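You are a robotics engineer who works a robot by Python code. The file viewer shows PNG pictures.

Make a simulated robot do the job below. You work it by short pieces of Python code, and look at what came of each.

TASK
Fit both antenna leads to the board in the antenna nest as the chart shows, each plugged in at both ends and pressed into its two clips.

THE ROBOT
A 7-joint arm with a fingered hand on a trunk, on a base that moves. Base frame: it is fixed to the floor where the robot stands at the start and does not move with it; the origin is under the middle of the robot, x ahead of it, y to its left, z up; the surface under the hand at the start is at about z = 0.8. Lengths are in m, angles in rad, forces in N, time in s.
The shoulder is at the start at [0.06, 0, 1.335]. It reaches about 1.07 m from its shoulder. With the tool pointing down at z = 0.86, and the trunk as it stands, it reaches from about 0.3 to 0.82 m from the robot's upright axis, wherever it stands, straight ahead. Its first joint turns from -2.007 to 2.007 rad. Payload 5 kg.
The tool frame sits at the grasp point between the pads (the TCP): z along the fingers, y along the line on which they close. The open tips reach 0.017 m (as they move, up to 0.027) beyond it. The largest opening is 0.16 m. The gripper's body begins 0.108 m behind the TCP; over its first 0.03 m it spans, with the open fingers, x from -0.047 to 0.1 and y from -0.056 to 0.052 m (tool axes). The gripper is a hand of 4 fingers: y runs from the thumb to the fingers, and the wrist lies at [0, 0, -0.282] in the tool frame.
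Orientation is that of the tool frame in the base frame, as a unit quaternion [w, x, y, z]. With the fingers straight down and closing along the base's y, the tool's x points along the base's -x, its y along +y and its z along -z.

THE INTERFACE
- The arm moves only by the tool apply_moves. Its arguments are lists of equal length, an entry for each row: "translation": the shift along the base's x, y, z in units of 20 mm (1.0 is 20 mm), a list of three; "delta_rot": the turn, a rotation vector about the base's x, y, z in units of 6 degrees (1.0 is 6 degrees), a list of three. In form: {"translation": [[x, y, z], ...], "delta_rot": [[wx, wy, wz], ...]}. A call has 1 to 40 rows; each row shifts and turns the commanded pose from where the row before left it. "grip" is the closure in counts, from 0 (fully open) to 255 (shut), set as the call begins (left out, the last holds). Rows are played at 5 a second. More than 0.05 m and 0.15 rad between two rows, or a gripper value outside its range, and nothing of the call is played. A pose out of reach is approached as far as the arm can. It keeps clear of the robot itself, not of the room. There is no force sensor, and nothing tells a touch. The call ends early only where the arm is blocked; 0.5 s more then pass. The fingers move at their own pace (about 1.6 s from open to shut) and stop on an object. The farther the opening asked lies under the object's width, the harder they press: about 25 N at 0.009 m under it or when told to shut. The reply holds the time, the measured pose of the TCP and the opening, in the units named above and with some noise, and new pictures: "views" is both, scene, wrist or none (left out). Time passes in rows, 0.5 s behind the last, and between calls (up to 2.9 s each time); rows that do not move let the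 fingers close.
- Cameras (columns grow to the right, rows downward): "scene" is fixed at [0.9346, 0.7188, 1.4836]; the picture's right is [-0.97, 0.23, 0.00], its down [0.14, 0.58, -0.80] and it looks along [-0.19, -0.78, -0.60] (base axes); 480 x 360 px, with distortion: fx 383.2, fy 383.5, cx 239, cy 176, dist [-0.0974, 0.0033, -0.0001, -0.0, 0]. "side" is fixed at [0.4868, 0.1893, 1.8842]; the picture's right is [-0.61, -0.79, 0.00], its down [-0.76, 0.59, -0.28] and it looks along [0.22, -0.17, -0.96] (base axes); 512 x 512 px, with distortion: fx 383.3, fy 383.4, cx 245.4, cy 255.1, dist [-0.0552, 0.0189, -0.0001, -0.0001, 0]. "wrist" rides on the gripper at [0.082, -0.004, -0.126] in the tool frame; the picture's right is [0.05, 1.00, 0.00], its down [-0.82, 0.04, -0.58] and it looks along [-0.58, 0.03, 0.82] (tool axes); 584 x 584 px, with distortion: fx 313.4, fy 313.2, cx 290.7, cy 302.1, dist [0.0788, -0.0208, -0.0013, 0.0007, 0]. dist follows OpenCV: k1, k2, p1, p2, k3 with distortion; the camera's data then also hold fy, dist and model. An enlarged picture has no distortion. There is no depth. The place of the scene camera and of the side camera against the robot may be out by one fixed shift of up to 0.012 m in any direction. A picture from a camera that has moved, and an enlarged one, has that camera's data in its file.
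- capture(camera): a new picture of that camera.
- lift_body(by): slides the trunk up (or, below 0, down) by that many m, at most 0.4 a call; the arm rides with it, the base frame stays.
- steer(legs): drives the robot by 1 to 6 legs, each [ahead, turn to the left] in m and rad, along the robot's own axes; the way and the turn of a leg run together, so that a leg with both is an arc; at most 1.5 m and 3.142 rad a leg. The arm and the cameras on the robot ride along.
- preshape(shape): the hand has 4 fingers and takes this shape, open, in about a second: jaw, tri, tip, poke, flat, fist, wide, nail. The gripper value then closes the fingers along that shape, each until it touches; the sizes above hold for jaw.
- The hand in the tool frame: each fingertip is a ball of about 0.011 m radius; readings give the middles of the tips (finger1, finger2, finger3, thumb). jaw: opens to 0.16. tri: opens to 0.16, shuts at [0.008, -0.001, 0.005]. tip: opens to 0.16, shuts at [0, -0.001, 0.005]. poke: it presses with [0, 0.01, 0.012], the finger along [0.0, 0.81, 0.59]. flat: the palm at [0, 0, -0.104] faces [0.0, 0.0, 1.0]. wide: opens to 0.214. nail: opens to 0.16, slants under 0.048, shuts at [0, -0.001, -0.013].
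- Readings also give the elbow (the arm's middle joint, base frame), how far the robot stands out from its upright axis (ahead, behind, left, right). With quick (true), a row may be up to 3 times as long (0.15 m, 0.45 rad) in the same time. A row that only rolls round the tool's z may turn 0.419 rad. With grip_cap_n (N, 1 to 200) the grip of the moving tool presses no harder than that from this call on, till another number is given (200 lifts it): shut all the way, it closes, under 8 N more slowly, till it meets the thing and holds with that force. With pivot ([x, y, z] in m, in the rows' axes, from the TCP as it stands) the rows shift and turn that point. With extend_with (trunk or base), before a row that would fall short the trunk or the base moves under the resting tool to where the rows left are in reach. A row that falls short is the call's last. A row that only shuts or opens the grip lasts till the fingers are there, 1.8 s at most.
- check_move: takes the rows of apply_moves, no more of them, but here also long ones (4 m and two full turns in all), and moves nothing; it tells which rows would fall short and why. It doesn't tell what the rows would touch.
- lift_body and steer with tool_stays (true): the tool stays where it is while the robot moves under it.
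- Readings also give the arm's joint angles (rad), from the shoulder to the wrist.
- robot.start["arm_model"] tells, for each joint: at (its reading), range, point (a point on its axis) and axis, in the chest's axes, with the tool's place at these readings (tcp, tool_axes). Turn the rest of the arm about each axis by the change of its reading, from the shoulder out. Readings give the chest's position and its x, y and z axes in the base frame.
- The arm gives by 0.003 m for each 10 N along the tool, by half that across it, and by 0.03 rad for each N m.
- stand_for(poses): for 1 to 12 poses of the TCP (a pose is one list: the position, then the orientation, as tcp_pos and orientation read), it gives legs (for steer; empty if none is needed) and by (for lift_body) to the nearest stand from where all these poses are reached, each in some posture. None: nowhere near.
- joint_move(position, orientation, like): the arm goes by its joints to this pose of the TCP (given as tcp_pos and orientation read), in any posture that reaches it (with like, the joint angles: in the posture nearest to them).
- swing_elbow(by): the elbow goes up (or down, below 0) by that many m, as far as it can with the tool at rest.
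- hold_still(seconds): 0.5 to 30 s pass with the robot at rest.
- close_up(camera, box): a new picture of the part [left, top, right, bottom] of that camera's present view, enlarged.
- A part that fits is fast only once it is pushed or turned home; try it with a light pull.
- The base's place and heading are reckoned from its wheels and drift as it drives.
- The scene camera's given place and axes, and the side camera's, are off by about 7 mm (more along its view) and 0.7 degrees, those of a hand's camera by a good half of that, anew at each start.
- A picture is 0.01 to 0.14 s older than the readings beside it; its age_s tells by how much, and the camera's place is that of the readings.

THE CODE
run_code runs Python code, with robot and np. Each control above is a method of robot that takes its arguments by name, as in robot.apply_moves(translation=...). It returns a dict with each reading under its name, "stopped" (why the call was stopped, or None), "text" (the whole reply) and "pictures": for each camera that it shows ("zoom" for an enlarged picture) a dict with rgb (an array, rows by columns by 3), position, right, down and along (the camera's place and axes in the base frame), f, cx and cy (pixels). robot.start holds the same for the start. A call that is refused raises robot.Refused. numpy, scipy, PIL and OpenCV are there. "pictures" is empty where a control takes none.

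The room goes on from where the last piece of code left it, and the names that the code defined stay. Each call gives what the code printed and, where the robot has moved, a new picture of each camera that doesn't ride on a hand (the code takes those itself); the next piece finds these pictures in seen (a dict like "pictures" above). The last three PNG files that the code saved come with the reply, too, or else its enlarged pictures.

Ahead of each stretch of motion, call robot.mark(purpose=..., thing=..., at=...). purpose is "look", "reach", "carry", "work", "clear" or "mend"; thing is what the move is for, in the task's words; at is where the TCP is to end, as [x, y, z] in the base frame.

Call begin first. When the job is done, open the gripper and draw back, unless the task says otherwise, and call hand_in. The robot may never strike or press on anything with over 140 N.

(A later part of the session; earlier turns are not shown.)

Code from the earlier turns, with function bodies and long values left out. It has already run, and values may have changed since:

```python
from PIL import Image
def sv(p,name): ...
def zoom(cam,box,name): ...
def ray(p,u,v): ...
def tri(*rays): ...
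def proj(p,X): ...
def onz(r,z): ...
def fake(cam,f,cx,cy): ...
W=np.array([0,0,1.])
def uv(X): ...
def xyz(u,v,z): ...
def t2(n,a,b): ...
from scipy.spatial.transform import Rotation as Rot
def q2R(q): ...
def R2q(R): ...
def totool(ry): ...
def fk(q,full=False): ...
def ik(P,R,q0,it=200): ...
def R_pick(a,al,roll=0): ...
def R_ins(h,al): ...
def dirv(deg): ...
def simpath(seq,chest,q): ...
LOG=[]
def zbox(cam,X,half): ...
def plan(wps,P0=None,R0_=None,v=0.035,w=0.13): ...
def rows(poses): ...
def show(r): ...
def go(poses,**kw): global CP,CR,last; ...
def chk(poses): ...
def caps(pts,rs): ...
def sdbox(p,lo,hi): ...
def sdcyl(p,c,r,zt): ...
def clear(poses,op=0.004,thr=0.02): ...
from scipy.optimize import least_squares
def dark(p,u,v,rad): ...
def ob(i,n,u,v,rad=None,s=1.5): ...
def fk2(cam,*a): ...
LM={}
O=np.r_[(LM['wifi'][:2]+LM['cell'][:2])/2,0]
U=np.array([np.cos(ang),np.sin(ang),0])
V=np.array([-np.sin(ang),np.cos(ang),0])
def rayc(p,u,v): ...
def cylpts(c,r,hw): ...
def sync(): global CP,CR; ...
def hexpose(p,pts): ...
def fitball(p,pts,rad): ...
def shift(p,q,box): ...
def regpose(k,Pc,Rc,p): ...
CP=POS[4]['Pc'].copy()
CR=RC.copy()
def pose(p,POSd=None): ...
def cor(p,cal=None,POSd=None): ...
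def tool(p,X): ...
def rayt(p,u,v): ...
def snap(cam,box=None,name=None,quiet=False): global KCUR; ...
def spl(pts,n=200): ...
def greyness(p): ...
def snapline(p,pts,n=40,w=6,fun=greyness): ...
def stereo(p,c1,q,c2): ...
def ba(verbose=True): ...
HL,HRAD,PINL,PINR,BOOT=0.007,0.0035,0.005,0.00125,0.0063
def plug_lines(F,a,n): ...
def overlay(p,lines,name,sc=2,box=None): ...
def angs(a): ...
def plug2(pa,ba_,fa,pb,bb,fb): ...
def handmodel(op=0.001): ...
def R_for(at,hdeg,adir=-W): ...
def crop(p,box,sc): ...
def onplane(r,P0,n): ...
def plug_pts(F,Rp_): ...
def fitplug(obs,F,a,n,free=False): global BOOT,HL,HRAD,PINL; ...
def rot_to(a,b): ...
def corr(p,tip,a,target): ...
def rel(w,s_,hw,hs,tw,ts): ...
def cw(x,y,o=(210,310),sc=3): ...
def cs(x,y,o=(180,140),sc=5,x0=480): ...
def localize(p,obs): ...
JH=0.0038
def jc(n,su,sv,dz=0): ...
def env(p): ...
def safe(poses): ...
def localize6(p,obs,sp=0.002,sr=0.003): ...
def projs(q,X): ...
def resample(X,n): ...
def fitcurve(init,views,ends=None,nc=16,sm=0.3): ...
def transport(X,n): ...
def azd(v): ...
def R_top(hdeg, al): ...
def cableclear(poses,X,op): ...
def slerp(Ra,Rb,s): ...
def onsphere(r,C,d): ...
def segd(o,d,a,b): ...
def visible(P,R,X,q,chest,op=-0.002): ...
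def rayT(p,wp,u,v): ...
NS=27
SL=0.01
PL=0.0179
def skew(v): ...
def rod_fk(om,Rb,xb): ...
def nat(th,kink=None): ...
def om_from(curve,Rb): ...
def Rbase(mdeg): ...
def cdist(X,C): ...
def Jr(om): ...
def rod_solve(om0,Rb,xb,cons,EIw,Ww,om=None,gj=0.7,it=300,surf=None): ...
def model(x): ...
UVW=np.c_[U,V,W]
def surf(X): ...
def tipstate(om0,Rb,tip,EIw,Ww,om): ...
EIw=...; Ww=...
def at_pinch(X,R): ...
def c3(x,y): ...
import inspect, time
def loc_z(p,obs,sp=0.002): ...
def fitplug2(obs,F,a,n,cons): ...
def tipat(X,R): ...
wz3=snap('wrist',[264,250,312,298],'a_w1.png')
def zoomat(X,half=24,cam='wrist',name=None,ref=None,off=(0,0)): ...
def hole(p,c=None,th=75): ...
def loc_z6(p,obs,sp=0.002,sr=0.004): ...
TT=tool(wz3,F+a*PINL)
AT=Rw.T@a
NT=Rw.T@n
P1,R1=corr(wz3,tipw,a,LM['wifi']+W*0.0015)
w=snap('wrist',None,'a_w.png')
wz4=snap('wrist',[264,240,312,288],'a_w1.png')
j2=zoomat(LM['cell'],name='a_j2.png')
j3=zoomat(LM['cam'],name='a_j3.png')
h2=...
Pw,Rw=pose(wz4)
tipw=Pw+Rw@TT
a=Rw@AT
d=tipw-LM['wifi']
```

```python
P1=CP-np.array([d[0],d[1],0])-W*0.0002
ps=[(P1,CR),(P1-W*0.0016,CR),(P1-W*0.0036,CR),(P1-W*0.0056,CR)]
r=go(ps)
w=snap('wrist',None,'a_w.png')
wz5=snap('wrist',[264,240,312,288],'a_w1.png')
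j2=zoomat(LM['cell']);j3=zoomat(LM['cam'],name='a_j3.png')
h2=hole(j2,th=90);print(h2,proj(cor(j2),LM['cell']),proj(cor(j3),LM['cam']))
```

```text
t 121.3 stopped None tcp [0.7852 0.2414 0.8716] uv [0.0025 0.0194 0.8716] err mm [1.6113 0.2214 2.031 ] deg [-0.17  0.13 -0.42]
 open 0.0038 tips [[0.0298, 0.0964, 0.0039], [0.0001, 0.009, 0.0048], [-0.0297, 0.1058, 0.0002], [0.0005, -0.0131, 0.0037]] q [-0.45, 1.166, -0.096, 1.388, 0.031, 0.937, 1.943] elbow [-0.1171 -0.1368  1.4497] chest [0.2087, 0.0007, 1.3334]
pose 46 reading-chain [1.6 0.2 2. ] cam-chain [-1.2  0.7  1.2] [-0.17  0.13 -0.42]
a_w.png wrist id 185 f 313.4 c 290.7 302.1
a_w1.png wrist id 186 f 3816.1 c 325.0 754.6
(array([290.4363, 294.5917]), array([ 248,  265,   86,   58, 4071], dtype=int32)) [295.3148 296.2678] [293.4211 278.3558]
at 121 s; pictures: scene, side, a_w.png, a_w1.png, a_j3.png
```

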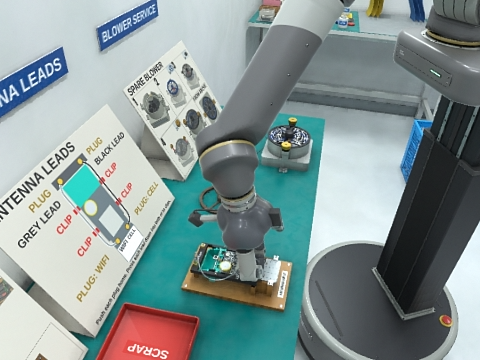

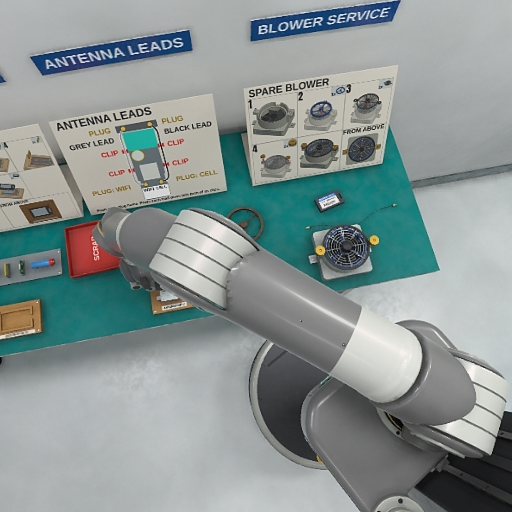

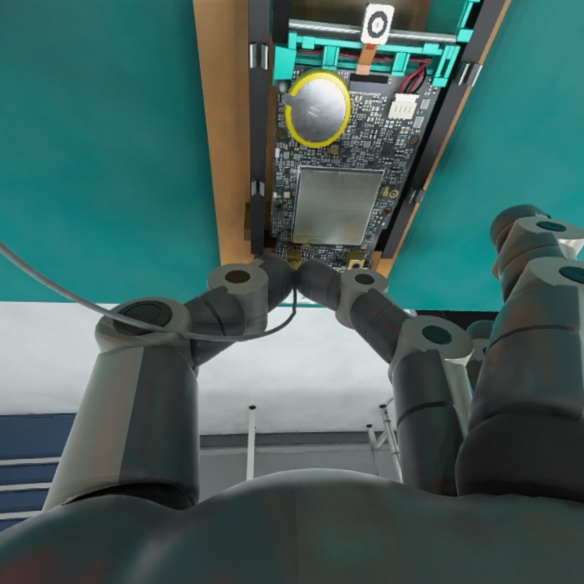

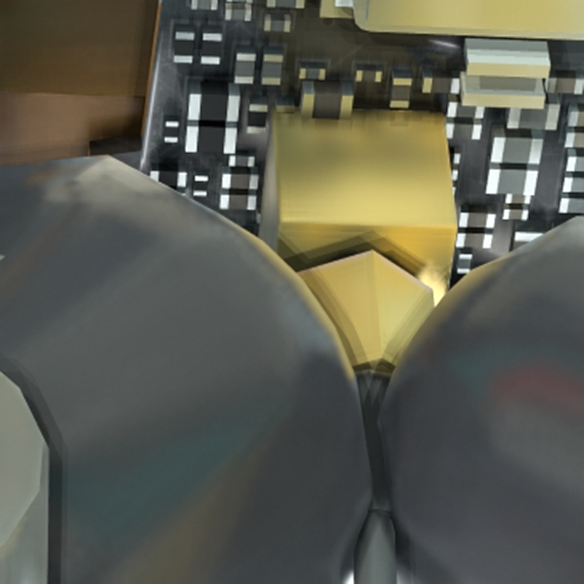

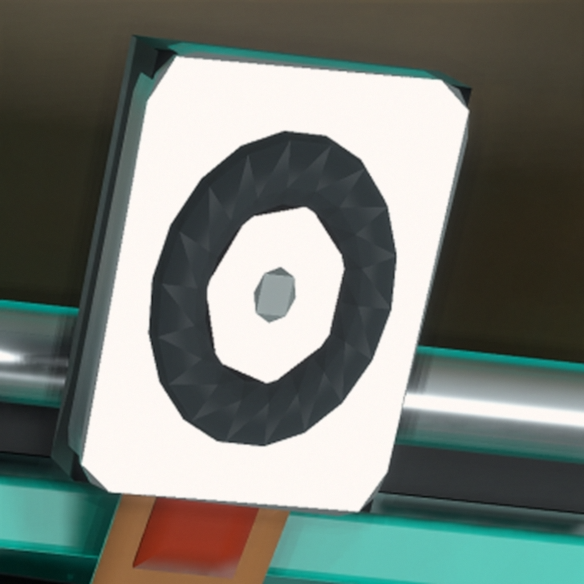

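```python
loc_z6(w,[(jc('wifi',1,1),(282,222),wz5,3),(jc('wifi',1,-1),(454,229),wz5,3),(LM['cell'],h2[0],j2,2),(LM['cam'],(274,295),j3,12)])
Pw,Rw=pose(wz5)
tipw=Pw+Rw@TT;a=Rw@AT
d=tipw-a*PINL-LM['wifi'];print('hexfront-decal uvz',np.array([d@U,d@V,d[2]])*1000)
def gapfrom(p,px,nm,nvec):
    """height of hex front over the jack top, from one front corner, the plug taken as centred and upright"""
    best=[]
    for k in range(6):
        t=k*np.pi/3+np.pi/6;n_=nvec-W*(nvec@W);n_/=np.linalg.norm(n_);c=HRAD*(np.cos(t)*n_+np.sin(t)*np.cross(-W,n_))
        hs=np.linspace(-0.001,0.005,121);e=[np.linalg.norm(proj(cor(p),LM[nm]-W*0.00027+c+W*h)-px) for h in hs]
        best.append((min(e),hs[int(np.argmin(e))]*1000))
    return min(best)
print(gapfrom(wz5,(371,250),'wifi',Rw@NT))
```

```text
loc [ 0.35 -0.24  0.37 -1.37  0.94 -2.36] [-0.3 -0.2  0.6 -0.4 -0.2  0.5  0.  -0.1]
hexfront-decal uvz [-0.3365  0.3457  0.6358]
(np.float64(6.311381708182472), np.float64(1.2500000000000002))
at 121 s; pictures: none, as the robot has not moved
```

```python
Pseat=CP.copy()
ps=[(Pseat-W*z,CR) for z in (0.0017,0.0034,0.005,0.005)]
r=go(ps)
w=snap('wrist',None,'a_w.png')
wz6=snap('wrist',[264,240,312,288],'a_w1.png')
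j2=zoomat(LM['cell'],name='a_j2.png',off=(0,-5));j3=zoomat(LM['cam'],name='a_j3.png')
```

```text
t 122.3 stopped None tcp [0.7839 0.2415 0.8694] uv [0.0013 0.0189 0.8694] err mm [0.3113 0.3214 4.831 ] deg [-0.08 -0.   -0.43]
 open 0.0036 tips [[0.0298, 0.0964, 0.0039], [0.0001, 0.009, 0.0048], [-0.0297, 0.1058, 0.0002], [-0.0005, -0.0119, 0.0029]] q [-0.45, 1.171, -0.096, 1.384, 0.035, 0.934, 1.943] elbow [-0.1192 -0.1364  1.4455] chest [0.2067, 0.0006, 1.3326]
pose 47 reading-chain [0.3 0.3 4.8] cam-chain [ 0.2 -0.2  2.7] [-0.08 -0.   -0.43]
a_w.png wrist id 189 f 313.4 c 290.7 302.1
a_w1.png wrist id 190 f 3816.1 c 325.0 754.6
at 122 s; pictures: scene, side, a_w1.png, a_j2.png, a_j3.png
```

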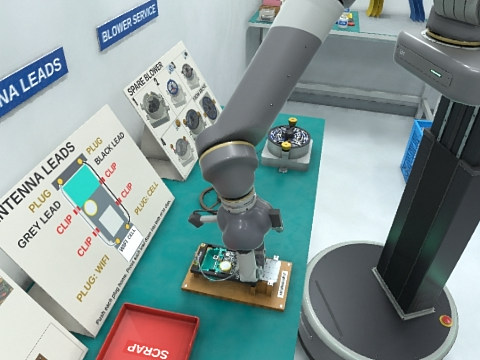

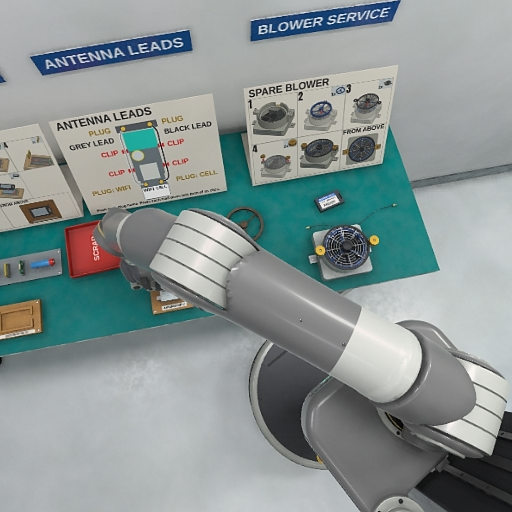

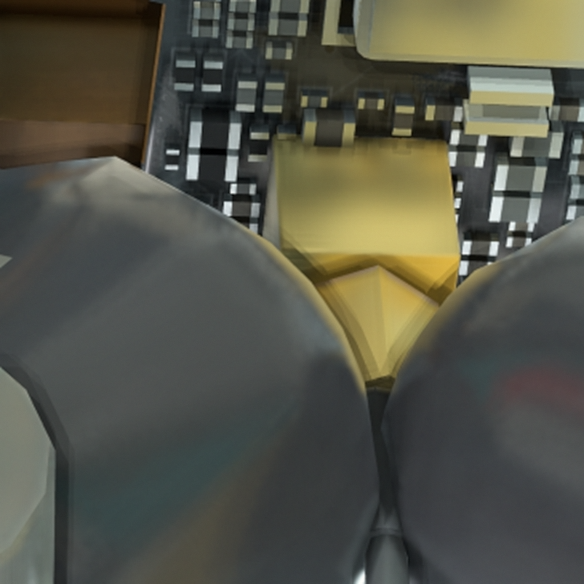

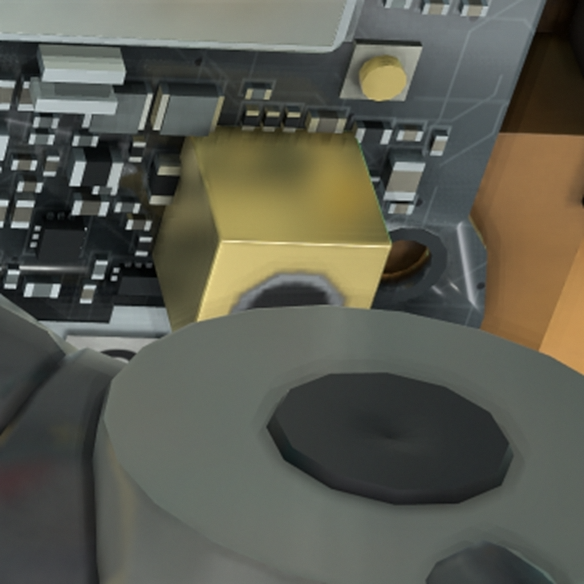

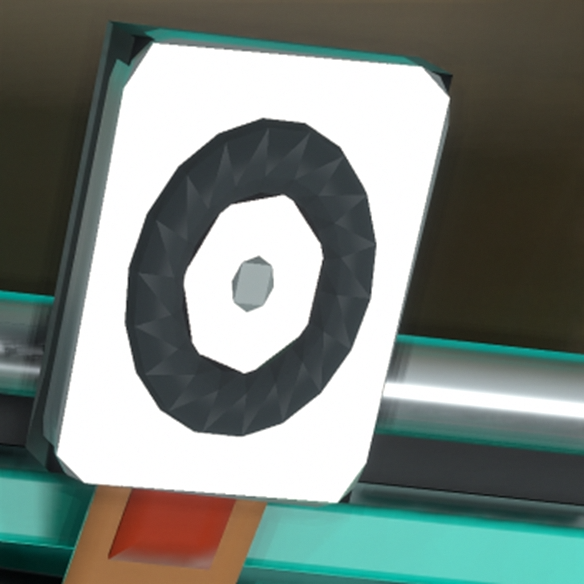

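```python
ps=[(Pseat-W*z,CR) for z in (0.007,0.007,0.004,0.001,-0.0015)]
r=go(ps)
w=snap('wrist',None,'a_w.png')
wz7=snap('wrist',[264,240,312,288],'a_w1.png')
```

```text
t 123.6 stopped None tcp [0.7838 0.2422 0.87  ] uv [0.0009 0.0195 0.87  ] err mm [ 0.2113  1.0214 -1.069 ] deg [-0.17  0.13 -0.42]
 open 0.0033 tips [[0.0298, 0.0964, 0.0039], [0.0003, 0.0105, 0.0057], [-0.0297, 0.1058, 0.0002], [-0.0005, -0.0119, 0.0029]] q [-0.452, 1.166, -0.098, 1.391, 0.035, 0.934, 1.943] elbow [-0.1195 -0.1402  1.4449] chest [0.2078, 0.0003, 1.3328]
pose 48 reading-chain [ 0.2  1.  -1.1] cam-chain [-0.3 -0.3 -1.5] [-0.17  0.13 -0.42]
a_w.png wrist id 193 f 313.4 c 290.7 302.1
a_w1.png wrist id 194 f 3816.1 c 325.0 754.6
at 124 s; pictures: scene, side, a_w.png, a_w1.png
```

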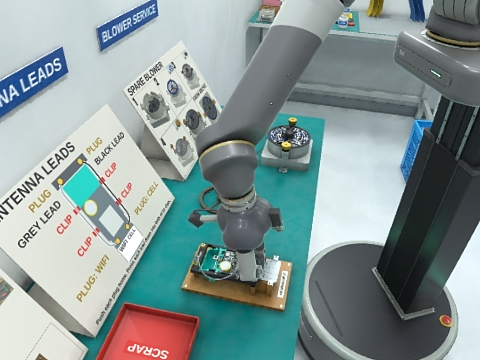

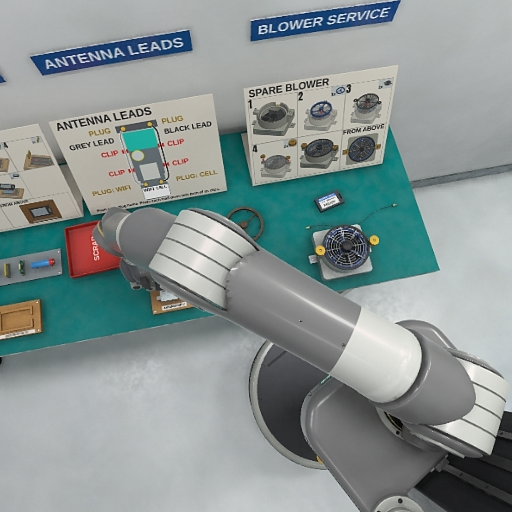

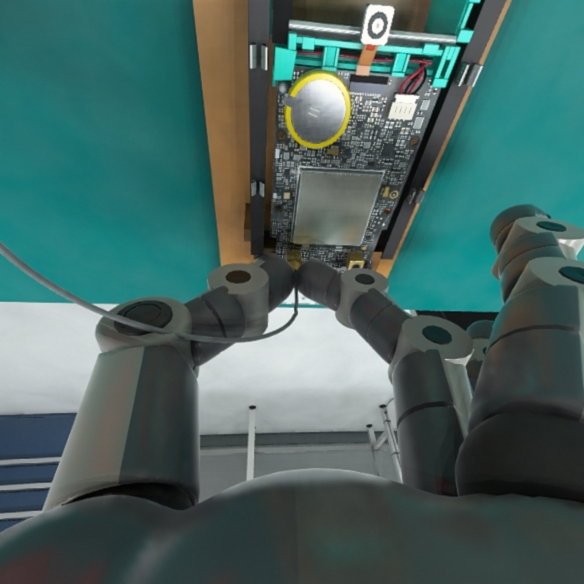

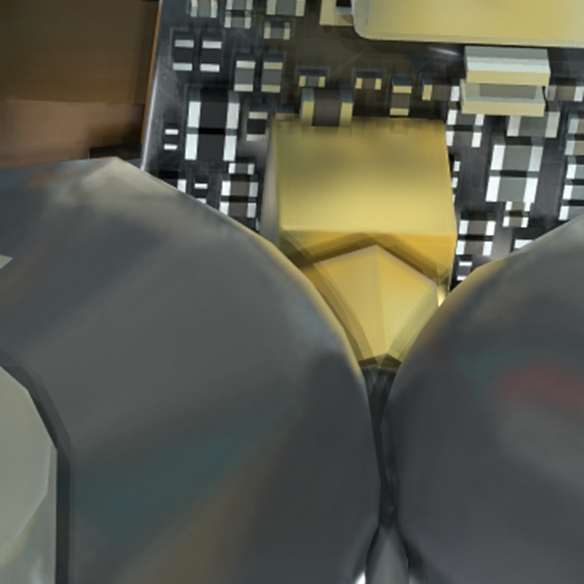

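```python
cL1=snap('wrist',[234,32,282,80]);cL2=snap('wrist',[233,164,281,212]);cR1=snap('wrist',[446,50,494,98]);cR2=snap('wrist',[394,172,442,220])
j3=zoomat(LM['cam']);j2=zoomat(LM['cell'])
im=np.vstack([np.hstack([cL1['rgb'],cR1['rgb']]),np.hstack([cL2['rgb'],cR2['rgb']])]);Image.fromarray(im).save('a_clips.png')
Image.fromarray(np.hstack([j2['rgb'],j3['rgb']])).save('a_j.png')
s2=snap('scene',[185,240,245,285],'a_s2.png')
```

```text
None wrist id 195 f 3945.7 c 690.0 3266.0
None wrist id 196 f 3847.7 c 701.8 1675.1
None wrist id 197 f 3979.5 c -1871.1 3043.4
None wrist id 198 f 3886.3 c -1252.1 1579.0
a_s2.png scene id 201 f 2989.4 c 428.9 -500.0
at 124 s; pictures: a_clips.png, a_j.png, a_s2.png
```

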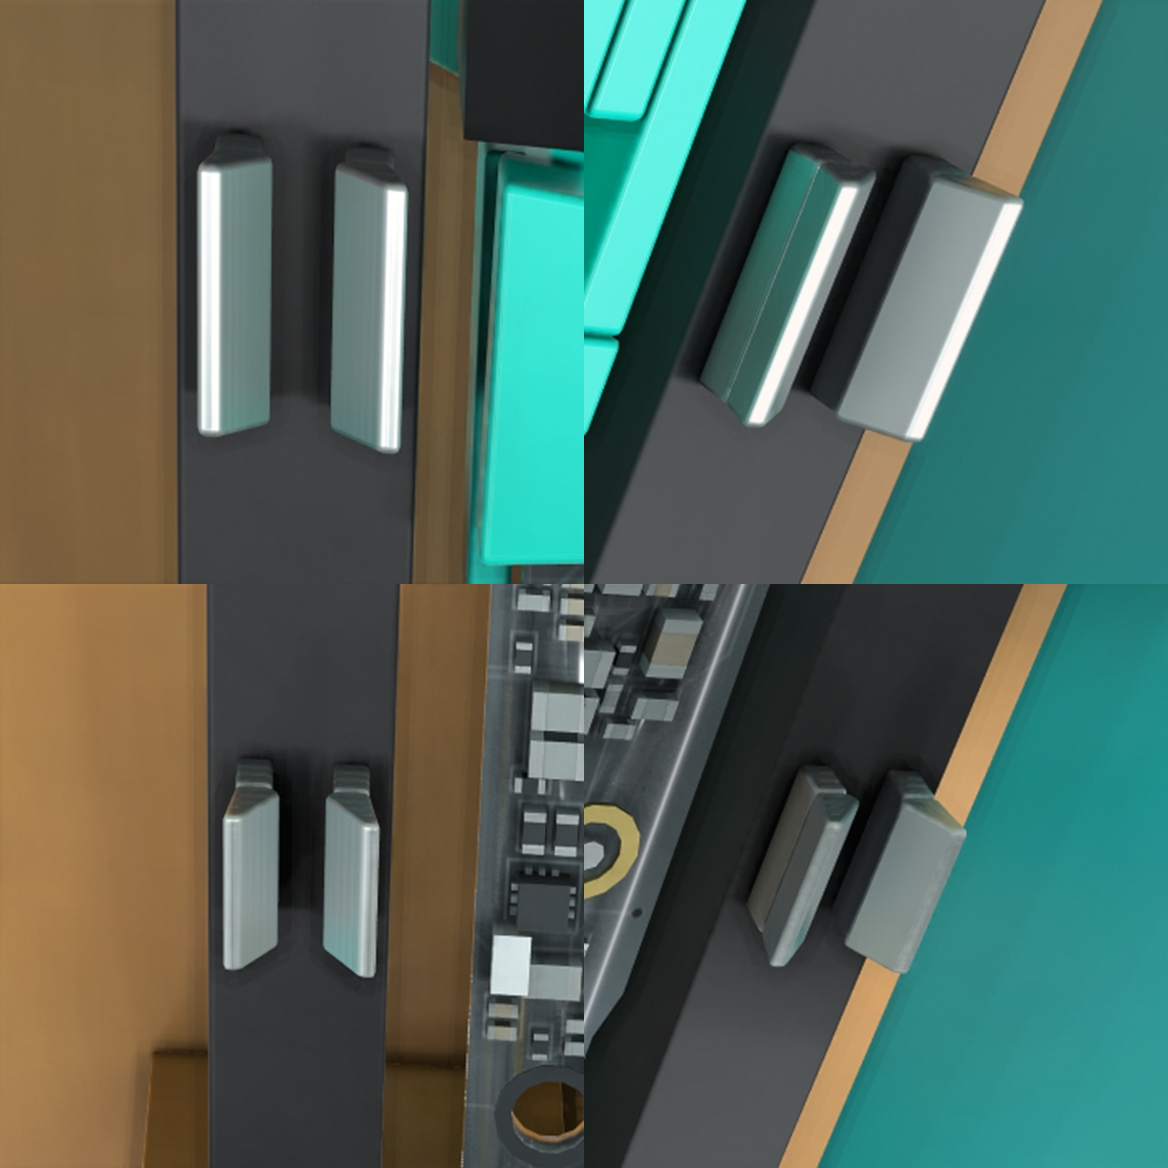

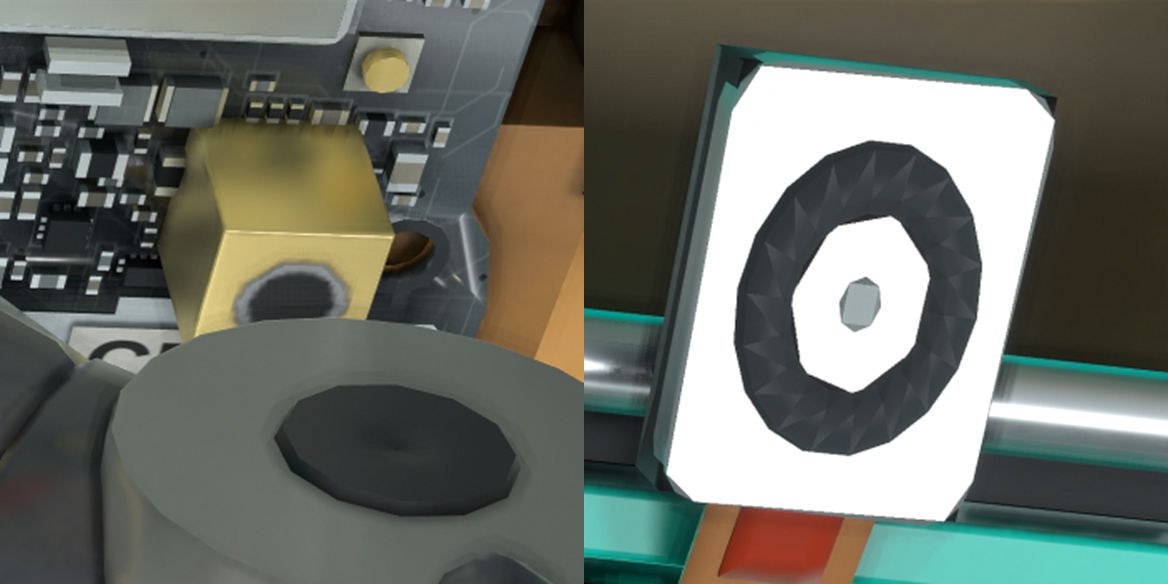

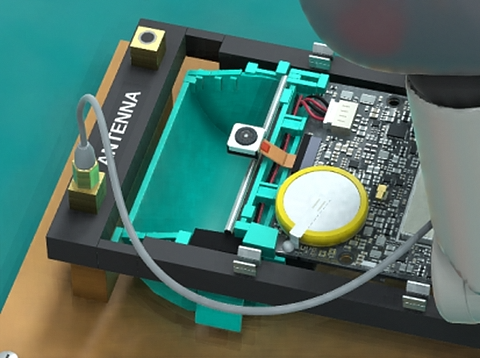

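```python
Pn=Pseat-W*0.0008
Rn=R_pick(dirv(3),-5)
wps=[(Pn+W*0.012-U*0.008,CR,0.012),(xyz(-0.02,0.022,0.925),slerp(CR,Rn,0.5),0.022),(xyz(-0.012,0.04,0.975),Rn,0.026)]
ps=plan(wps,P0=Pn,R0_=CR)
robot.mark(purpose='clear',thing='grey lead, WIFI plug',at=ps[-1][0].tolist())
r=go([(Pn,CR)])
r=go([(Pn,CR)]+ps,grip=222)
w=snap('wrist',None,'a_w.png')
s2=snap('scene',[180,215,290,298],'a_s2.png')
d2=snap('side',[105,215,215,325],'a_d.png')
```

```text
t 124.0 stopped None tcp [0.7842 0.2422 0.8696] uv [0.0013 0.0197 0.8696] err mm [0.6113 1.0214 0.831 ] deg [-0.17  0.13 -0.42]
 open 0.0033 tips [[0.0298, 0.0964, 0.0039], [0.0003, 0.0105, 0.0057], [-0.0297, 0.1058, 0.0002], [-0.0005, -0.0119, 0.0029]] q [-0.45, 1.169, -0.098, 1.386, 0.035, 0.937, 1.941] elbow [-0.1228 -0.1371  1.4475] chest [0.2074, 0.0001, 1.333]
t 126.9 stopped None tcp [0.7816 0.2671 0.9767] uv [-0.0124  0.0406  0.9767] err mm [-0.0666  0.7456  1.7   ] deg [ 0.04 -0.2  -0.42]
 open 0.0208 tips [[0.0294, 0.125, -0.0152], [0.0006, 0.0205, 0.0066], [-0.0305, 0.1225, -0.0126], [0.0001, -0.0219, 0.004]] q [-0.543, 0.892, -0.127, 1.607, 0.037, 0.834, 2.039] elbow [-0.1708 -0.1549  1.5484] chest [0.2075, 0.0005, 1.3329]
pose 49 reading-chain [-0.1  0.7  1.7] cam-chain [0.2 1.6 2. ] [ 0.04 -0.2  -0.42]
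a_w.png wrist id 202 f 313.4 c 290.7 302.1
a_s2.png scene id 203 f 1626.0 c 257.2 -165.5
a_d.png side id 204 f 1764.4 c 652.1 186.6
at 127 s; pictures: scene, side, a_w.png, a_s2.png, a_d.png
```

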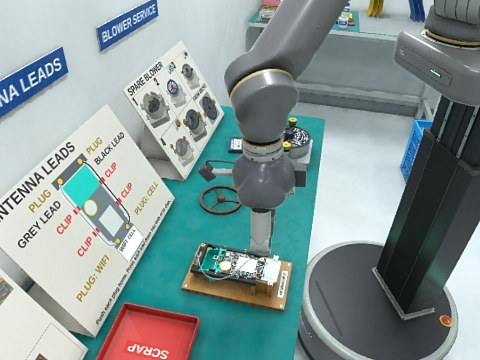

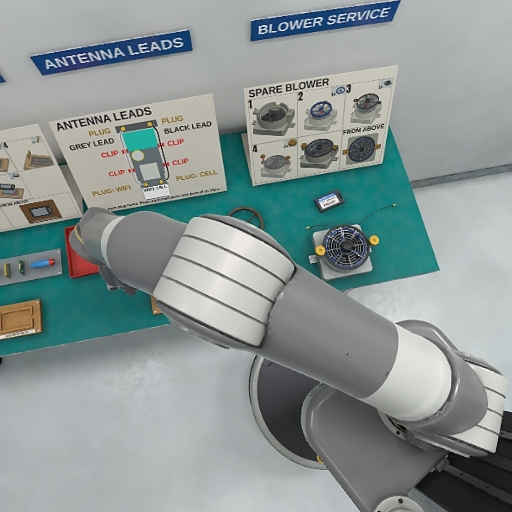

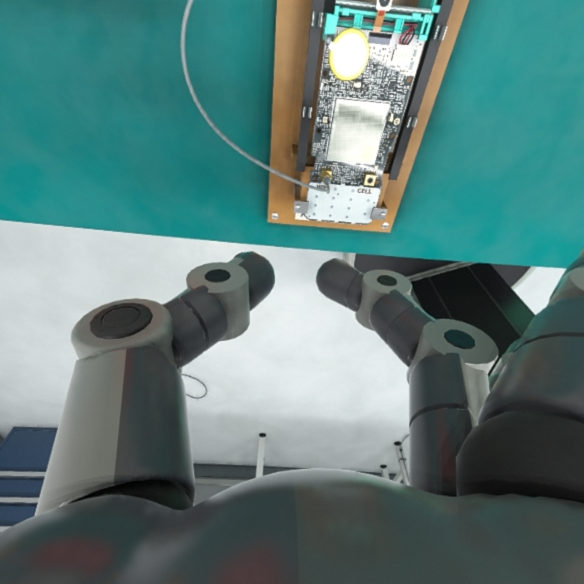

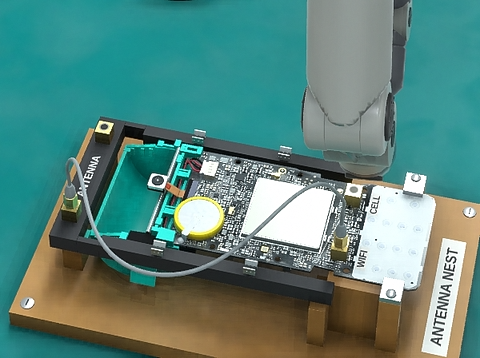

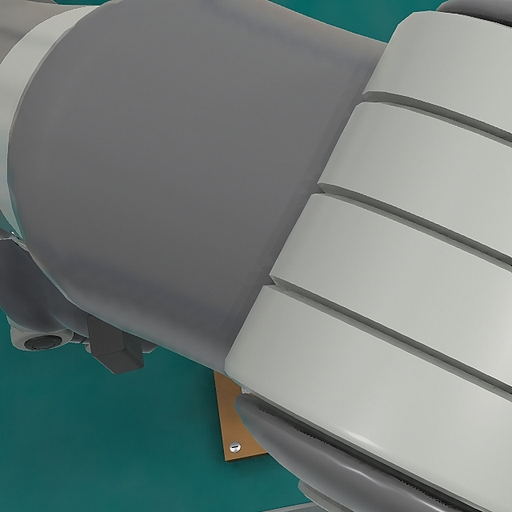

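```python
wa=snap('wrist',[160,0,400,240],'a_w1.png')
sa=snap('scene',[188,244,236,282],'a_s1.png');sb=snap('scene',[222,244,270,282],'a_s2.png')
```

```text
a_w1.png wrist id 205 f 773.4 c 317.7 707.3
a_s1.png scene id 206 f 3548.6 c 492.4 -631.6
a_s2.png scene id 207 f 3556.8 c 174.4 -633.1
at 127 s; pictures: a_w1.png, a_s1.png, a_s2.png
```

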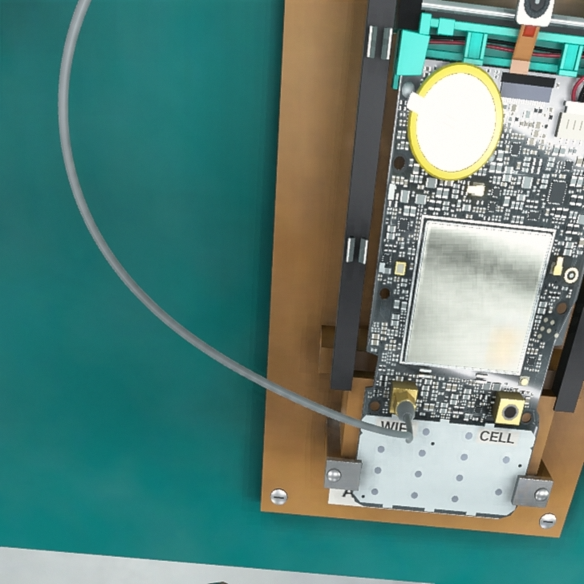

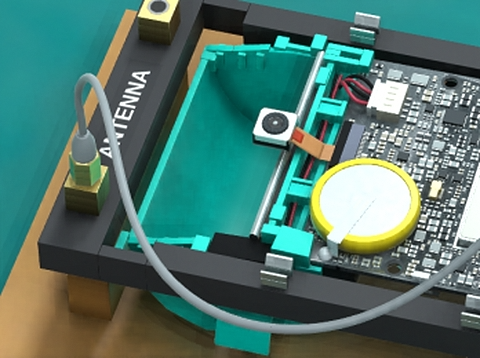

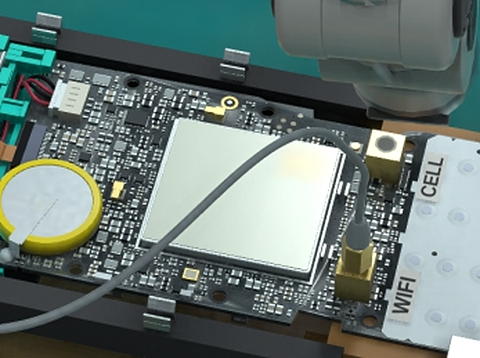

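```python
loc_z6(w,[(LM['cell'],(510.5,411.5),wa,1),(LM['sNL'],(279,496.5),wa,1.5),(LM['sNR'],(547.5,520.5),wa,1.5),(LM['clampL'],(334,475.5),wa,2),(LM['clampR'],(542,495),wa,2),(LM['ring'],(571.5,275),wa,1.5)])
# localize the pose of the clip close-ups (k of wz7)
j2_=LOG[200];j3_=LOG[199]
loc_z6(wz7,[(jc('wifi',1,1),(279,231),wz7,3),(jc('wifi',1,-1),(453,237),wz7,3),(jc('cell',1,1),(225,231),j2_,2),(jc('cell',1,-1),(392,237),j2_,2),(LM['cam'],(859-584,304),j3_,12)])
OB=[]  # (pic, clip, side(+1 left), part, end(+1 far), u,v, sigma)
def add(p,c,L,s=2): 
    for side,part,end,u_,v_ in L: OB.append((p,c,side,part,end,u_,v_,s))
add(cL1,'L1',[(1,'lip',1,210,168),(1,'lip',-1,210,432),(-1,'lip',1,396,188),(-1,'lip',-1,390,449),(1,'thr',1,270,160),(1,'thr',-1,268,422),(-1,'thr',1,337,166),(-1,'thr',-1,333,427),(1,'bo',1,218,135),(1,'bi',1,256,137),(-1,'bi',1,347,148),(-1,'bo',1,392,152)],3)
add(cL2,'L2',[(1,'lip',1,232,234),(1,'lip',-1,232,383),(-1,'lip',1,374,240),(-1,'lip',-1,370,390),(1,'thr',1,278,206),(1,'thr',-1,277,362),(-1,'thr',1,328,210),(-1,'thr',-1,325,365),(1,'bo',1,238,176),(1,'bi',1,271,177),(-1,'bi',1,335,182),(-1,'bo',1,369,183)],3)
add(cR1,'R1',[(1,'lip',1,272,184),(1,'lip',-1,172,422),(-1,'lip',1,430,202),(-1,'lip',-1,329,438),(-1,'thr',1,351,176),(-1,'thr',-1,255,418),(-1,'bi',-1,228,392),(-1,'bi',1,321,160),(1,'bo',-1,118,382),(1,'bo',1,209,148)],3)
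add(cR2,'R2',[(1,'lip',1,257,231),(1,'lip',-1,194,380),(-1,'lip',1,377,246),(-1,'lip',-1,316,387),(-1,'thr',1,319,213),(-1,'thr',-1,263,358),(-1,'bi',-1,249,338),(-1,'bi',1,306,191),(1,'bo',-1,164,319),(1,'bo',1,219,185)],3)
add(sa,'L1',[(1,'lip',1,265,262),(1,'lip',-1,291,267),(-1,'lip',1,267,253),(-1,'lip',-1,293,258),(1,'bo',1,262,283),(1,'bo',-1,287,288)],2)
add(sb,'L2',[(1,'lip',1,146,307),(1,'lip',-1,173,312),(-1,'lip',1,149,297),(-1,'lip',-1,176,302),(1,'bo',1,144,326),(1,'bo',-1,170,331)],2)
add(wa,'L1',[(1,'lip',1,370,26),(1,'lip',-1,368,57),(-1,'lip',1,390,27),(-1,'lip',-1,388,58)],1.5)
add(wa,'L2',[(1,'lip',1,348,239),(1,'lip',-1,347,262),(-1,'lip',1,366,240),(-1,'lip',-1,364,263)],1.5)
names=['L1','L2','R1','R2']
def cpt(x,c,side,part,end):
    i=names.index(c);cu,cv=x[2*i:2*i+2];z,hl,wl,hlip,wt,ht,wi,wo=x[8:16]
    wv,h={'lip':(wl,hlip),'thr':(wt,ht),'bi':(wi,0),'bo':(wo,0)}[part]
    return xyz(cu+end*hl,cv+side*wv,z+h)
qs={id(o[0]):cor(o[0]) for o in OB}
def f(x):
    return np.ravel([(proj(qs[id(o[0])],cpt(x,*o[1:5]))-np.array(o[5:7])-(x[16:18] if o[0]['cam']=='scene' else 0))/o[7] for o in OB]+[x[16:18]/2.])
x0=np.array([0.083,0.037,0.0385,0.037,0.083,-0.035,0.0385,-0.035,0.846,0.003,0.0023,0.0045,0.0007,0.002,0.001,0.002,0,0])
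s_=least_squares(f,x0,x_scale=np.r_[[0.001]*16,1,1]);print((s_.x[:16]*1000).round(2),s_.x[16:]);print(np.sqrt((s_.fun**2).mean()),s_.fun.round(1))
```

```text
loc [-0.12  0.34  0.68 -0.46 -0.26 -1.82] [-0.2  0.3 -0.3 -0.2  0.2  0.1 -0.2 -0.3 -0.2 -0.5  0.6  0.2]
loc [ 0.51 -0.32 -0.4  -1.77  0.98 -2.46] [ 0.  -0.4  0.3 -0.3 -0.3  0.2  0.1  0.3 -0.  -0.1]
[ 83.75  37.51  38.52  37.44  83.85 -35.86  38.66 -35.93 844.89   2.93   2.44   4.25   0.9    2.33   1.16   2.39] [-0.3473  4.206 ]
0.9619887062443878 [ 0.1 -0.1 -0.1  0.5 -0.5 -0.5 -1.   0.5 -0.1 -0.5 -0.3 -0.3  0.1 -0.2 -0.3  0.1 -0.4 -0.   2.   0.8  0.2  0.1  0.1  0.3  0.5 -0.5  0.4  0.  -1.3
  0.2 -1.4  0.2 -0.   1.  -0.3 -1.   0.   0.7 -0.  -1.1  0.1 -0.1  0.4  0.3  0.3 -0.1  0.1  0.3 -0.9 -0.1 -0.1  0.9  0.4 -0.5 -0.3  0.6  0.1  0.6
 -1.  -0.8  0.2  0.5  1.5 -0.6 -0.3  0.2  0.4 -0.6 -1.5  2.6  0.4 -0.  -0.1  0.1  0.  -0.   0.7  1.6 -0.2  0.1  0.4 -3.5  0.6 -1.1 -0.1  1.1 -0.
 -1.  -1.6  3.4 -1.6  3.6  0.6 -0.8  0.5 -0.6  0.2 -0.9  0.6 -0.7 -0.5  2.  -0.7  2.2  0.8 -1.9  0.4 -1.7  0.5 -1.3  0.7 -1.1  1.5 -1.2  0.6 -0.9
  1.4 -0.2  0.2  0.   1.3 -0.7  0.3 -0.3  0.8 -0.1  0.2  0.2 -0.2  2.1]
at 127 s; pictures: none, as the robot has not moved
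```

```python
CLP={n_:xyz(s_.x[2*i],s_.x[2*i+1],s_.x[8]) for i,n_ in enumerate(names)};CLX=s_.x.copy()
print({k:uv(v) for k,v in CLP.items()})
print('scene check',proj(cor(sa),LM['antR']),proj(cor(sb),LM['cell']),proj(cor(sb),LM['ring']))
cw_=snapline(wa,[(82,0),(68,50),(63,105),(72,170),(98,235),(140,293),(200,345),(270,386),(340,417),(385,433)],30,6)
ca=[(83,125),(81,100),(82,83),(88,77),(96,85),(104,105),(113,140),(123,185),(138,230),(160,272),(195,302),(240,320),(290,329),(340,323),(385,307),(430,281),(470,253)]
cb=[(5,328),(50,316),(100,293),(150,256),(200,209),(240,172),(275,147),(305,133),(322,131),(340,142),(354,162),(360,190),(359,215)]
init=[LM['antL']+W*0.0132,xyz(0.13,0.03,0.89),xyz(0.125,0.05,0.905),xyz(0.11,0.08,0.91),xyz(0.075,0.1,0.905),xyz(0.04,0.085,0.905),xyz(0.015,0.05,0.905),xyz(0.002,0.022,0.893),LM['wifi']+W*0.0132]
XC=fitcurve(spl(init,100),[(wa,cw_),(sa,ca),(sb,cb)],ends=(LM['antL']+W*0.0132,LM['wifi']+W*0.0132),nc=18,sm=0.3)
Y,L=resample(XC,28)
for i,y in enumerate(Y): print(i*10,(uv(y)*1000).round(1))
```

```text
{'L1': array([0.0838, 0.0375, 0.8449]), 'L2': array([0.0385, 0.0374, 0.8449]), 'R1': array([ 0.0838, -0.0359,  0.8449]), 'R2': array([ 0.0387, -0.0359,  0.8449])}
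scene check [158.3387   5.7853] [384.9642 143.2122] [230.0548 101.8049]
curve rms mm 0.21 length 0.2709
0 [131.   27.1 867. ]
10 [130.9  27.  877. ]
20 [129.2  29.4 886.5]
30 [126.   34.1 894.8]
40 [121.7  40.6 901.1]
50 [117.1  48.4 905.2]
60 [112.4  56.9 907.5]
70 [107.7  65.8 908.4]
80 [102.8  74.5 908.5]
90 [ 97.2  82.9 908.6]
100 [ 90.5  90.2 909. ]
110 [ 82.3  96.  910. ]
120 [ 73.1  99.5 911.4]
130 [ 63.2 100.4 912.9]
140 [ 53.5  98.3 914.3]
150 [ 44.8  93.6 915.6]
160 [ 37.6  86.8 916.9]
170 [ 31.7  78.7 917.8]
180 [ 26.8  69.9 918.2]
190 [ 22.4  60.9 918. ]
200 [ 18.6  51.8 916.6]
210 [ 15.1  42.8 913.8]
220 [ 11.3  34.5 909.6]
230 [  7.2  27.5 903.8]
240 [  3.7  22.4 896. ]
250 [  1.3  19.2 886.8]
260 [ -0.1  17.8 877. ]
270 [ -0.2  18.  866.9]
at 127 s; pictures: none, as the robot has not moved
```

```python
print(NS,SL,PL,EIw,Ww)
Y,L=resample(XC,28)
T=np.diff(Y,axis=0);T/=np.linalg.norm(T,axis=1)[:,None]
Tf=np.vstack([W,T,-W])
kap=np.array([Rot.from_matrix(rot_to(Tf[i],Tf[i+1])).as_rotvec() for i in range(28)])
tn=Tf[:-1]+Tf[1:];tn/=np.linalg.norm(tn,axis=1)[:,None]
ell=np.full(28,0.01);ell[[0,-1]]=0.005
def mom(x):
    M=[]
    for i in range(28):
        g=sum(np.cross(Y[j]-Y[i],-W)*ell[j] for j in range(i+1,28)) if i<27 else 0
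        M.append(x[:3]+np.cross(Y[-1]-Y[i],x[3:6])+g)
    return np.array(M)
for EI_ in (1.5e-4,3e-4,6e-4,1e-2):
    def f(x):
        M=mom(x*EI_)/EI_;Mp=M-tn*(M*tn).sum(1)[:,None]
        return np.ravel(kap-Mp*ell[:,None])
    s_=least_squares(f,np.zeros(6),loss='soft_l1',f_scale=0.03)
    res=s_.fun.reshape(-1,3);M=mom(s_.x*EI_)/EI_
    print(EI_,'cost',round(s_.cost,4),'twist rate',(M*tn).sum(1)[[3,13,24]].round(1))
    print(' total bend',np.degrees(np.linalg.norm(kap,axis=1)).round(0))
    print(' set  bend',np.degrees(np.linalg.norm(res,axis=1)).round(0))
```

```text
27 0.01 0.0179 0.0003 0.3
0.00015 cost 0.0494 twist rate [-0.5 -1.5 -1.8]
 total bend [ 1. 17. 18. 16. 15. 12.  8.  4.  5.  9. 12. 14. 16. 17. 17. 14. 11.  7.  5.  7.  9.  9. 12. 16. 15. 12. 11.  1.]
 set  bend [ 9.  5.  4.  2.  1.  4.  4.  4.  3.  4.  3.  3.  3.  4.  4.  3.  1.  2.  4.  2.  1.  4.  4.  2.  6. 10. 12. 10.]
0.0003 cost 0.0645 twist rate [-7.7 -1.9  4.2]
 total bend [ 1. 17. 18. 16. 15. 12.  8.  4.  5.  9. 12. 14. 16. 17. 17. 14. 11.  7.  5.  7.  9.  9. 12. 16. 15. 12. 11.  1.]
 set  bend [5. 7. 7. 6. 6. 5. 4. 2. 2. 5. 6. 6. 5. 5. 6. 5. 4. 3. 3. 1. 2. 4. 5. 7. 8. 7. 9. 6.]
0.0006 cost 0.0861 twist rate [-9.  -0.6  8.8]
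 total bend [ 1. 17. 18. 16. 15. 12.  8.  4.  5.  9. 12. 14. 16. 17. 17. 14. 11.  7.  5.  7.  9.  9. 12. 16. 15. 12. 11.  1.]
 set  bend [ 3. 14. 14. 12. 10.  8.  6.  3.  2.  5.  6.  7.  6.  7.  8.  7.  5.  4.  3.  1.  2.  4.  5.  9.  9.  8.  9.  4.]
0.01 cost 0.1118 twist rate [-11.1  -1.3  12. ]
 total bend [ 1. 17. 18. 16. 15. 12.  8.  4.  5.  9. 12. 14. 16. 17. 17. 14. 11.  7.  5.  7.  9.  9. 12. 16. 15. 12. 11.  1.]
 set  bend [ 3. 20. 20. 17. 15. 12.  8.  5.  1.  4.  6.  7.  7.  8.  9.  8.  6.  5.  4.  0.  2.  4.  6. 10. 11. 10. 11.  4.]
at 127 s; pictures: none, as the robot has not moved
```

```python
def calib(Xc,EI_):
    Y,L=resample(Xc,28)
    T=np.diff(Y,axis=0);T/=np.linalg.norm(T,axis=1)[:,None]
    Rb=np.c_[U,V,W];R=Rb;om=[];Fs=[]
    for t in np.vstack([T,-W]):
        Rn_=rot_to(R[:,2],t)@R;om.append(Rot.from_matrix(R.T@Rn_).as_rotvec());Fs.append(R@Rot.from_rotvec(om[-1]/2).as_matrix());R=Rn_
    om=np.array(om);X,Fr=rod_fk(om,Rb,Y[0]);Y=X[:28]
    ell=np.full(28,0.01);ell[[0,-1]]=0.005
    G=np.array([sum((np.cross(Y[j]-Y[i],-W)*ell[j] for j in range(i+1,28)),np.zeros(3)) for i in range(28)])
    def om0f(x):
        M=x[:3]+np.cross(Y[-1]-Y,x[3:6])+G/EI_
        Ml=np.einsum('nji,nj->ni',np.array(Fs),M)*ell[:,None]/[1,1,0.7]
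        return om-Ml
    s=least_squares(lambda x:om0f(x)[:,:2].ravel(),np.zeros(6),loss='soft_l1',f_scale=0.03)
    return dict(om=om,om0=om0f(s.x),Rb=Rb,xb=Y[0],Re=Fr[NS],xe=Y[27],EI=EI_)
def railsurf(sgn):
    lo=np.array([[0.005,sgn*0.0367+0.0008-0.0036,0.83],[-0.04,-0.028,0.83],[0.125,-0.04,0.83],[-0.063,-0.063,0.79]]);hi=np.array([[0.138,sgn*0.0367+0.0008+0.0036,0.8449],[0.08,0.03,0.848],[0.138,0.041,0.846],[0.153,0.063,0.808]])
    def sf(X):
        ss=np.arange(0.02,0.2501,0.005);sn=np.arange(NS+1)*SL
        Y=np.array([np.interp(ss,sn,X[:NS+1,i]) for i in range(3)]).T;p=(Y-O)@UVW;p[:,2]=Y[:,2];out=[]
        d=np.maximum(lo[None]-p[:,None],p[:,None]-hi[None]);sd=np.linalg.norm(np.maximum(d,0),axis=2)+np.minimum(d.max(2),0)-0.0009
        for i,b in zip(*np.where(sd<0)):
            sg=np.where(p[i]>(lo[b]+hi[b])/2,1,-1);g=np.maximum(d[i,b],0)
            if g.max()<=0: g=np.eye(3)[d[i,b].argmax()]
            g=g*sg/np.linalg.norm(g);out.append((ss[i],Y[i],UVW@g,-sd[i,b]))
        return out
    return sf
def ptat(X,s):
    i=min(int(s/SL+1e-9),NS-1);return X[i]+(X[i+1]-X[i])*(s-i*SL)/SL
def simpath(m,steps,thy=None,sf=None,st=None):
    om,om0=(m['om'].copy(),m['om0'].copy()) if st is None else (st[0].copy(),st[1].copy());out=[]
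    for cons in steps:
        for k in range(3 if thy else 1):
            om,X,Fr=rod_solve(om0,m['Rb'],m['xb'],[('p',0.27-1e-9,m['xe'],3e4),('R',m['Re'],10.)]+cons,m['EI'],0.,om=om,surf=sf,it=120)
            if thy:
                e=(om-om0)[:,:2];n_=np.linalg.norm(e,axis=1);lim=np.full(28,thy);lim[[0,-1]]/=2
                om0[:,:2]+=e*np.clip(1-lim/np.maximum(n_,1e-9),0,None)[:,None]
        out.append((X,Fr))
    return out,(om,om0)
MS=[calib(XC,1.5e-4),calib(XC,3e-4)]
t0=time.time()
o,_=simpath(MS[0],[[]]);print(np.abs(o[0][0][:28]-resample(XC,28)[0]).max(),time.time()-t0)
sfL=railsurf(1)
for s_c,cl in ((0.095,'L1'),(0.115,'L1'),(0.155,'L2'),(0.175,'L2'),(0.195,'L2')):
  for m in MS:
    X0=rod_fk(m['om'],m['Rb'],m['xb'])[0];p0=ptat(X0,s_c);tg=CLP[cl]+W*0.006
    path=spl([p0,(p0+tg)/2+W*0.012-V*0.008,tg+W*0.015,tg],12)
    o,st=simpath(m,[[('p',s_c,p,3e3)] for p in path[1:]],np.radians(25),sfL)
    X,Fr=o[-1];t=Fr[int(s_c/SL)][:,2];Fo=(ptat(X,s_c)-tg)*3e3
    print(s_c,cl,m['EI'],'az',azd(t),'slope',round(np.degrees(np.arcsin(t[2]))),'force on finger uvz',(Fo@UVW).round(2),[azd(f[int(s_c/SL)][:,2]) for _,f in o][::2])
print(time.time()-t0)
```

```text
0.0001737773279859578 0.015243291854858398
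0.095 L1 0.00015 az 103.5 slope -48 force on finger uvz [-0.05  0.03 -0.05] [129.6, 120.6, 110.4, 104.5, 102.4, 103.5]
0.095 L1 0.0003 az 113.6 slope -55 force on finger uvz [-0.12  0.08 -0.05] [129.9, 123.2, 116.6, 113.1, 111.8, 113.6]
0.115 L1 0.00015 az 102.3 slope -12 force on finger uvz [-0.06  0.01 -0.08] [156.6, 144.4, 119.5, 104.2, 99.8, 102.3]
0.115 L1 0.0003 az 109.3 slope -29 force on finger uvz [-0.13  0.06 -0.11] [156.6, 145.7, 127.9, 113.9, 108.1, 109.3]
0.155 L2 0.00015 az -86.5 slope 41 force on finger uvz [ 0.07  0.05 -0.03] [-131.4, -117.7, -102.6, -92.6, -86.3, -86.5]
0.155 L2 0.0003 az -99.7 slope 57 force on finger uvz [ 0.14  0.13 -0.05] [-131.7, -119.7, -106.9, -96.4, -92.4, -99.7]
0.175 L2 0.00015 az -85.8 slope 59 force on finger uvz [ 0.04  0.06 -0.02] [-114.2, -104.4, -97.8, -92.6, -87.2, -85.8]
0.175 L2 0.0003 az -91.1 slope 65 force on finger uvz [ 0.14  0.14 -0.01] [-114.5, -105.3, -97.2, -91.2, -87.4, -91.1]
0.195 L2 0.00015 az -104.6 slope 63 force on finger uvz [-0.02  0.03  0.01] [-109.6, -106.4, -106.4, -105.6, -104.9, -104.6]
0.195 L2 0.0003 az -106.3 slope 64 force on finger uvz [0.03 0.08 0.18] [-109.7, -105.7, -104.0, -102.9, -103.5, -106.3]
26.266881942749023
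at 127 s; pictures: none, as the robot has not moved
```

```python
from PIL import ImageDraw
def plot(curves,name,extra=None):
    sc=3000;im=Image.new('RGB',(620*2,420),'white');d=ImageDraw.Draw(im)
    def P1(p): return (40+(p[0]+0.03)*sc,400-(p[1]+0.02)*sc)
    def P2(p): return (660+(p[0]+0.03)*sc,400-(p[2]-0.82)*sc)
    for c in CLP.values():
        c=uv(c)
        d.rectangle([P1(c+[-0.003,0.0025,0]),P1(c+[0.003,-0.0025,0])],outline='black');d.rectangle([P2(c+[-0.003,0,0.0043]),P2(c+[0.003,0,0])],outline='black')
    d.line([P2([0.005,0,0.8449]),P2([0.138,0,0.8449])],fill='gray')
    for X,col in zip(curves,['red','blue','green','orange','purple','brown','cyan','magenta']*3):
        p=np.array([uv(x) for x in X[:28]]);d.line([P1(a) for a in p],fill=col,width=2);d.line([P2(a) for a in p],fill=col,width=2)
    im.save(name)
def pinchpath(m,s_c,tg,az1=180,pitch=None,n=12,wn=3.):
    X0,F0=rod_fk(m['om'],m['Rb'],m['xb']);p0=ptat(X0,s_c);i=int(s_c/SL);az0=azd(F0[i][:,2])%360
    path=spl([p0,(p0+tg)/2+W*0.012-V*0.008*np.sign(uv(p0)[1]),tg+W*0.015,tg],n);steps=[]
    for k,p in enumerate(path[1:]):
        f=min(1,(k+1)/(n*0.6));az=az0+(az1-az0)*f
        c=[('p',s_c,p,3e3),('n',i,dirv(az+90),wn)]
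        if pitch is not None: c.append(('n',i,np.cos(np.radians(pitch*f))*W-np.sin(np.radians(pitch*f))*dirv(az),wn))
        steps.append(c)
    return steps
cv=[]
for s_c,u_,pit in ((0.095,0.095,None),(0.135,0.061,None),(0.175,0.027,None),(0.095,0.095,-20),(0.135,0.061,0),(0.175,0.027,20)):
  for m in MS[:]:
    tg=xyz(u_,0.0375,0.850)
    o,st=simpath(m,pinchpath(m,s_c,tg,pitch=pit),np.radians(25),sfL)
    X,Fr=o[-1];t=Fr[int(s_c/SL)][:,2];Fo=(ptat(X,s_c)-tg)*3e3
    tq=3*(t@V);tp=0 if pit is None else 3*(t@(np.cos(np.radians(pit))*W+np.sin(np.radians(pit))*U))
    print(s_c,pit,m['EI'],'az',azd(t),'slope',round(np.degrees(np.arcsin(t[2]))),'F',(Fo@UVW).round(2),'yaw torque',round(tq,4),'pitch tq',round(tp,4),'maxbend',np.degrees(np.linalg.norm(st[0][:,:2],axis=1)).max().round())
    if m is MS[1]: cv.append(X)
plot(cv[:3],'p1.png');plot(cv[3:],'p2.png')
```

```text
0.095 None 0.00015 az 179.8 slope -47 F [-0.09  0.29  1.12] yaw torque 0.0058 pitch tq 0 maxbend 49.0
0.095 None 0.0003 az 179.9 slope -42 F [-0.3   0.21  1.04] yaw torque 0.0048 pitch tq 0 maxbend 42.0
0.135 None 0.00015 az 180.0 slope 5 F [-0.04  0.15 -0.04] yaw torque 0.0005 pitch tq 0 maxbend 50.0
0.135 None 0.0003 az 179.9 slope -1 F [-0.02  0.23 -0.16] yaw torque 0.0045 pitch tq 0 maxbend 39.0
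0.175 None 0.00015 az -3.3 slope 85 F [0.06 1.42 0.54] yaw torque -0.0137 pitch tq 0 maxbend 65.0
0.175 None 0.0003 az -4.7 slope 86 F [0.19 1.95 0.57] yaw torque -0.0183 pitch tq 0 maxbend 36.0
0.095 -20 0.00015 az 179.9 slope -20 F [-0.07  0.13  0.05] yaw torque 0.0028 pitch tq -0.0077 maxbend 80.0
0.095 -20 0.0003 az 179.9 slope -20 F [-0.24  0.2   0.05] yaw torque 0.0029 pitch tq -0.0158 maxbend 57.0
0.135 0 0.00015 az 180.0 slope 0 F [-0.05  0.15 -0.04] yaw torque 0.0008 pitch tq 0.0001 maxbend 48.0
0.135 0 0.0003 az 179.9 slope 0 F [-0.04  0.23 -0.17] yaw torque 0.0042 pitch tq -0.0002 maxbend 39.0
0.175 20 0.00015 az -180.0 slope 20 F [-0.01  0.14  0.18] yaw torque -0.0018 pitch tq 0.0057 maxbend 79.0
0.175 20 0.0003 az -180.0 slope 20 F [0.09 0.43 0.29] yaw torque -0.0003 pitch tq 0.0127 maxbend 50.0
at 127 s; pictures: p1.png, p2.png
```

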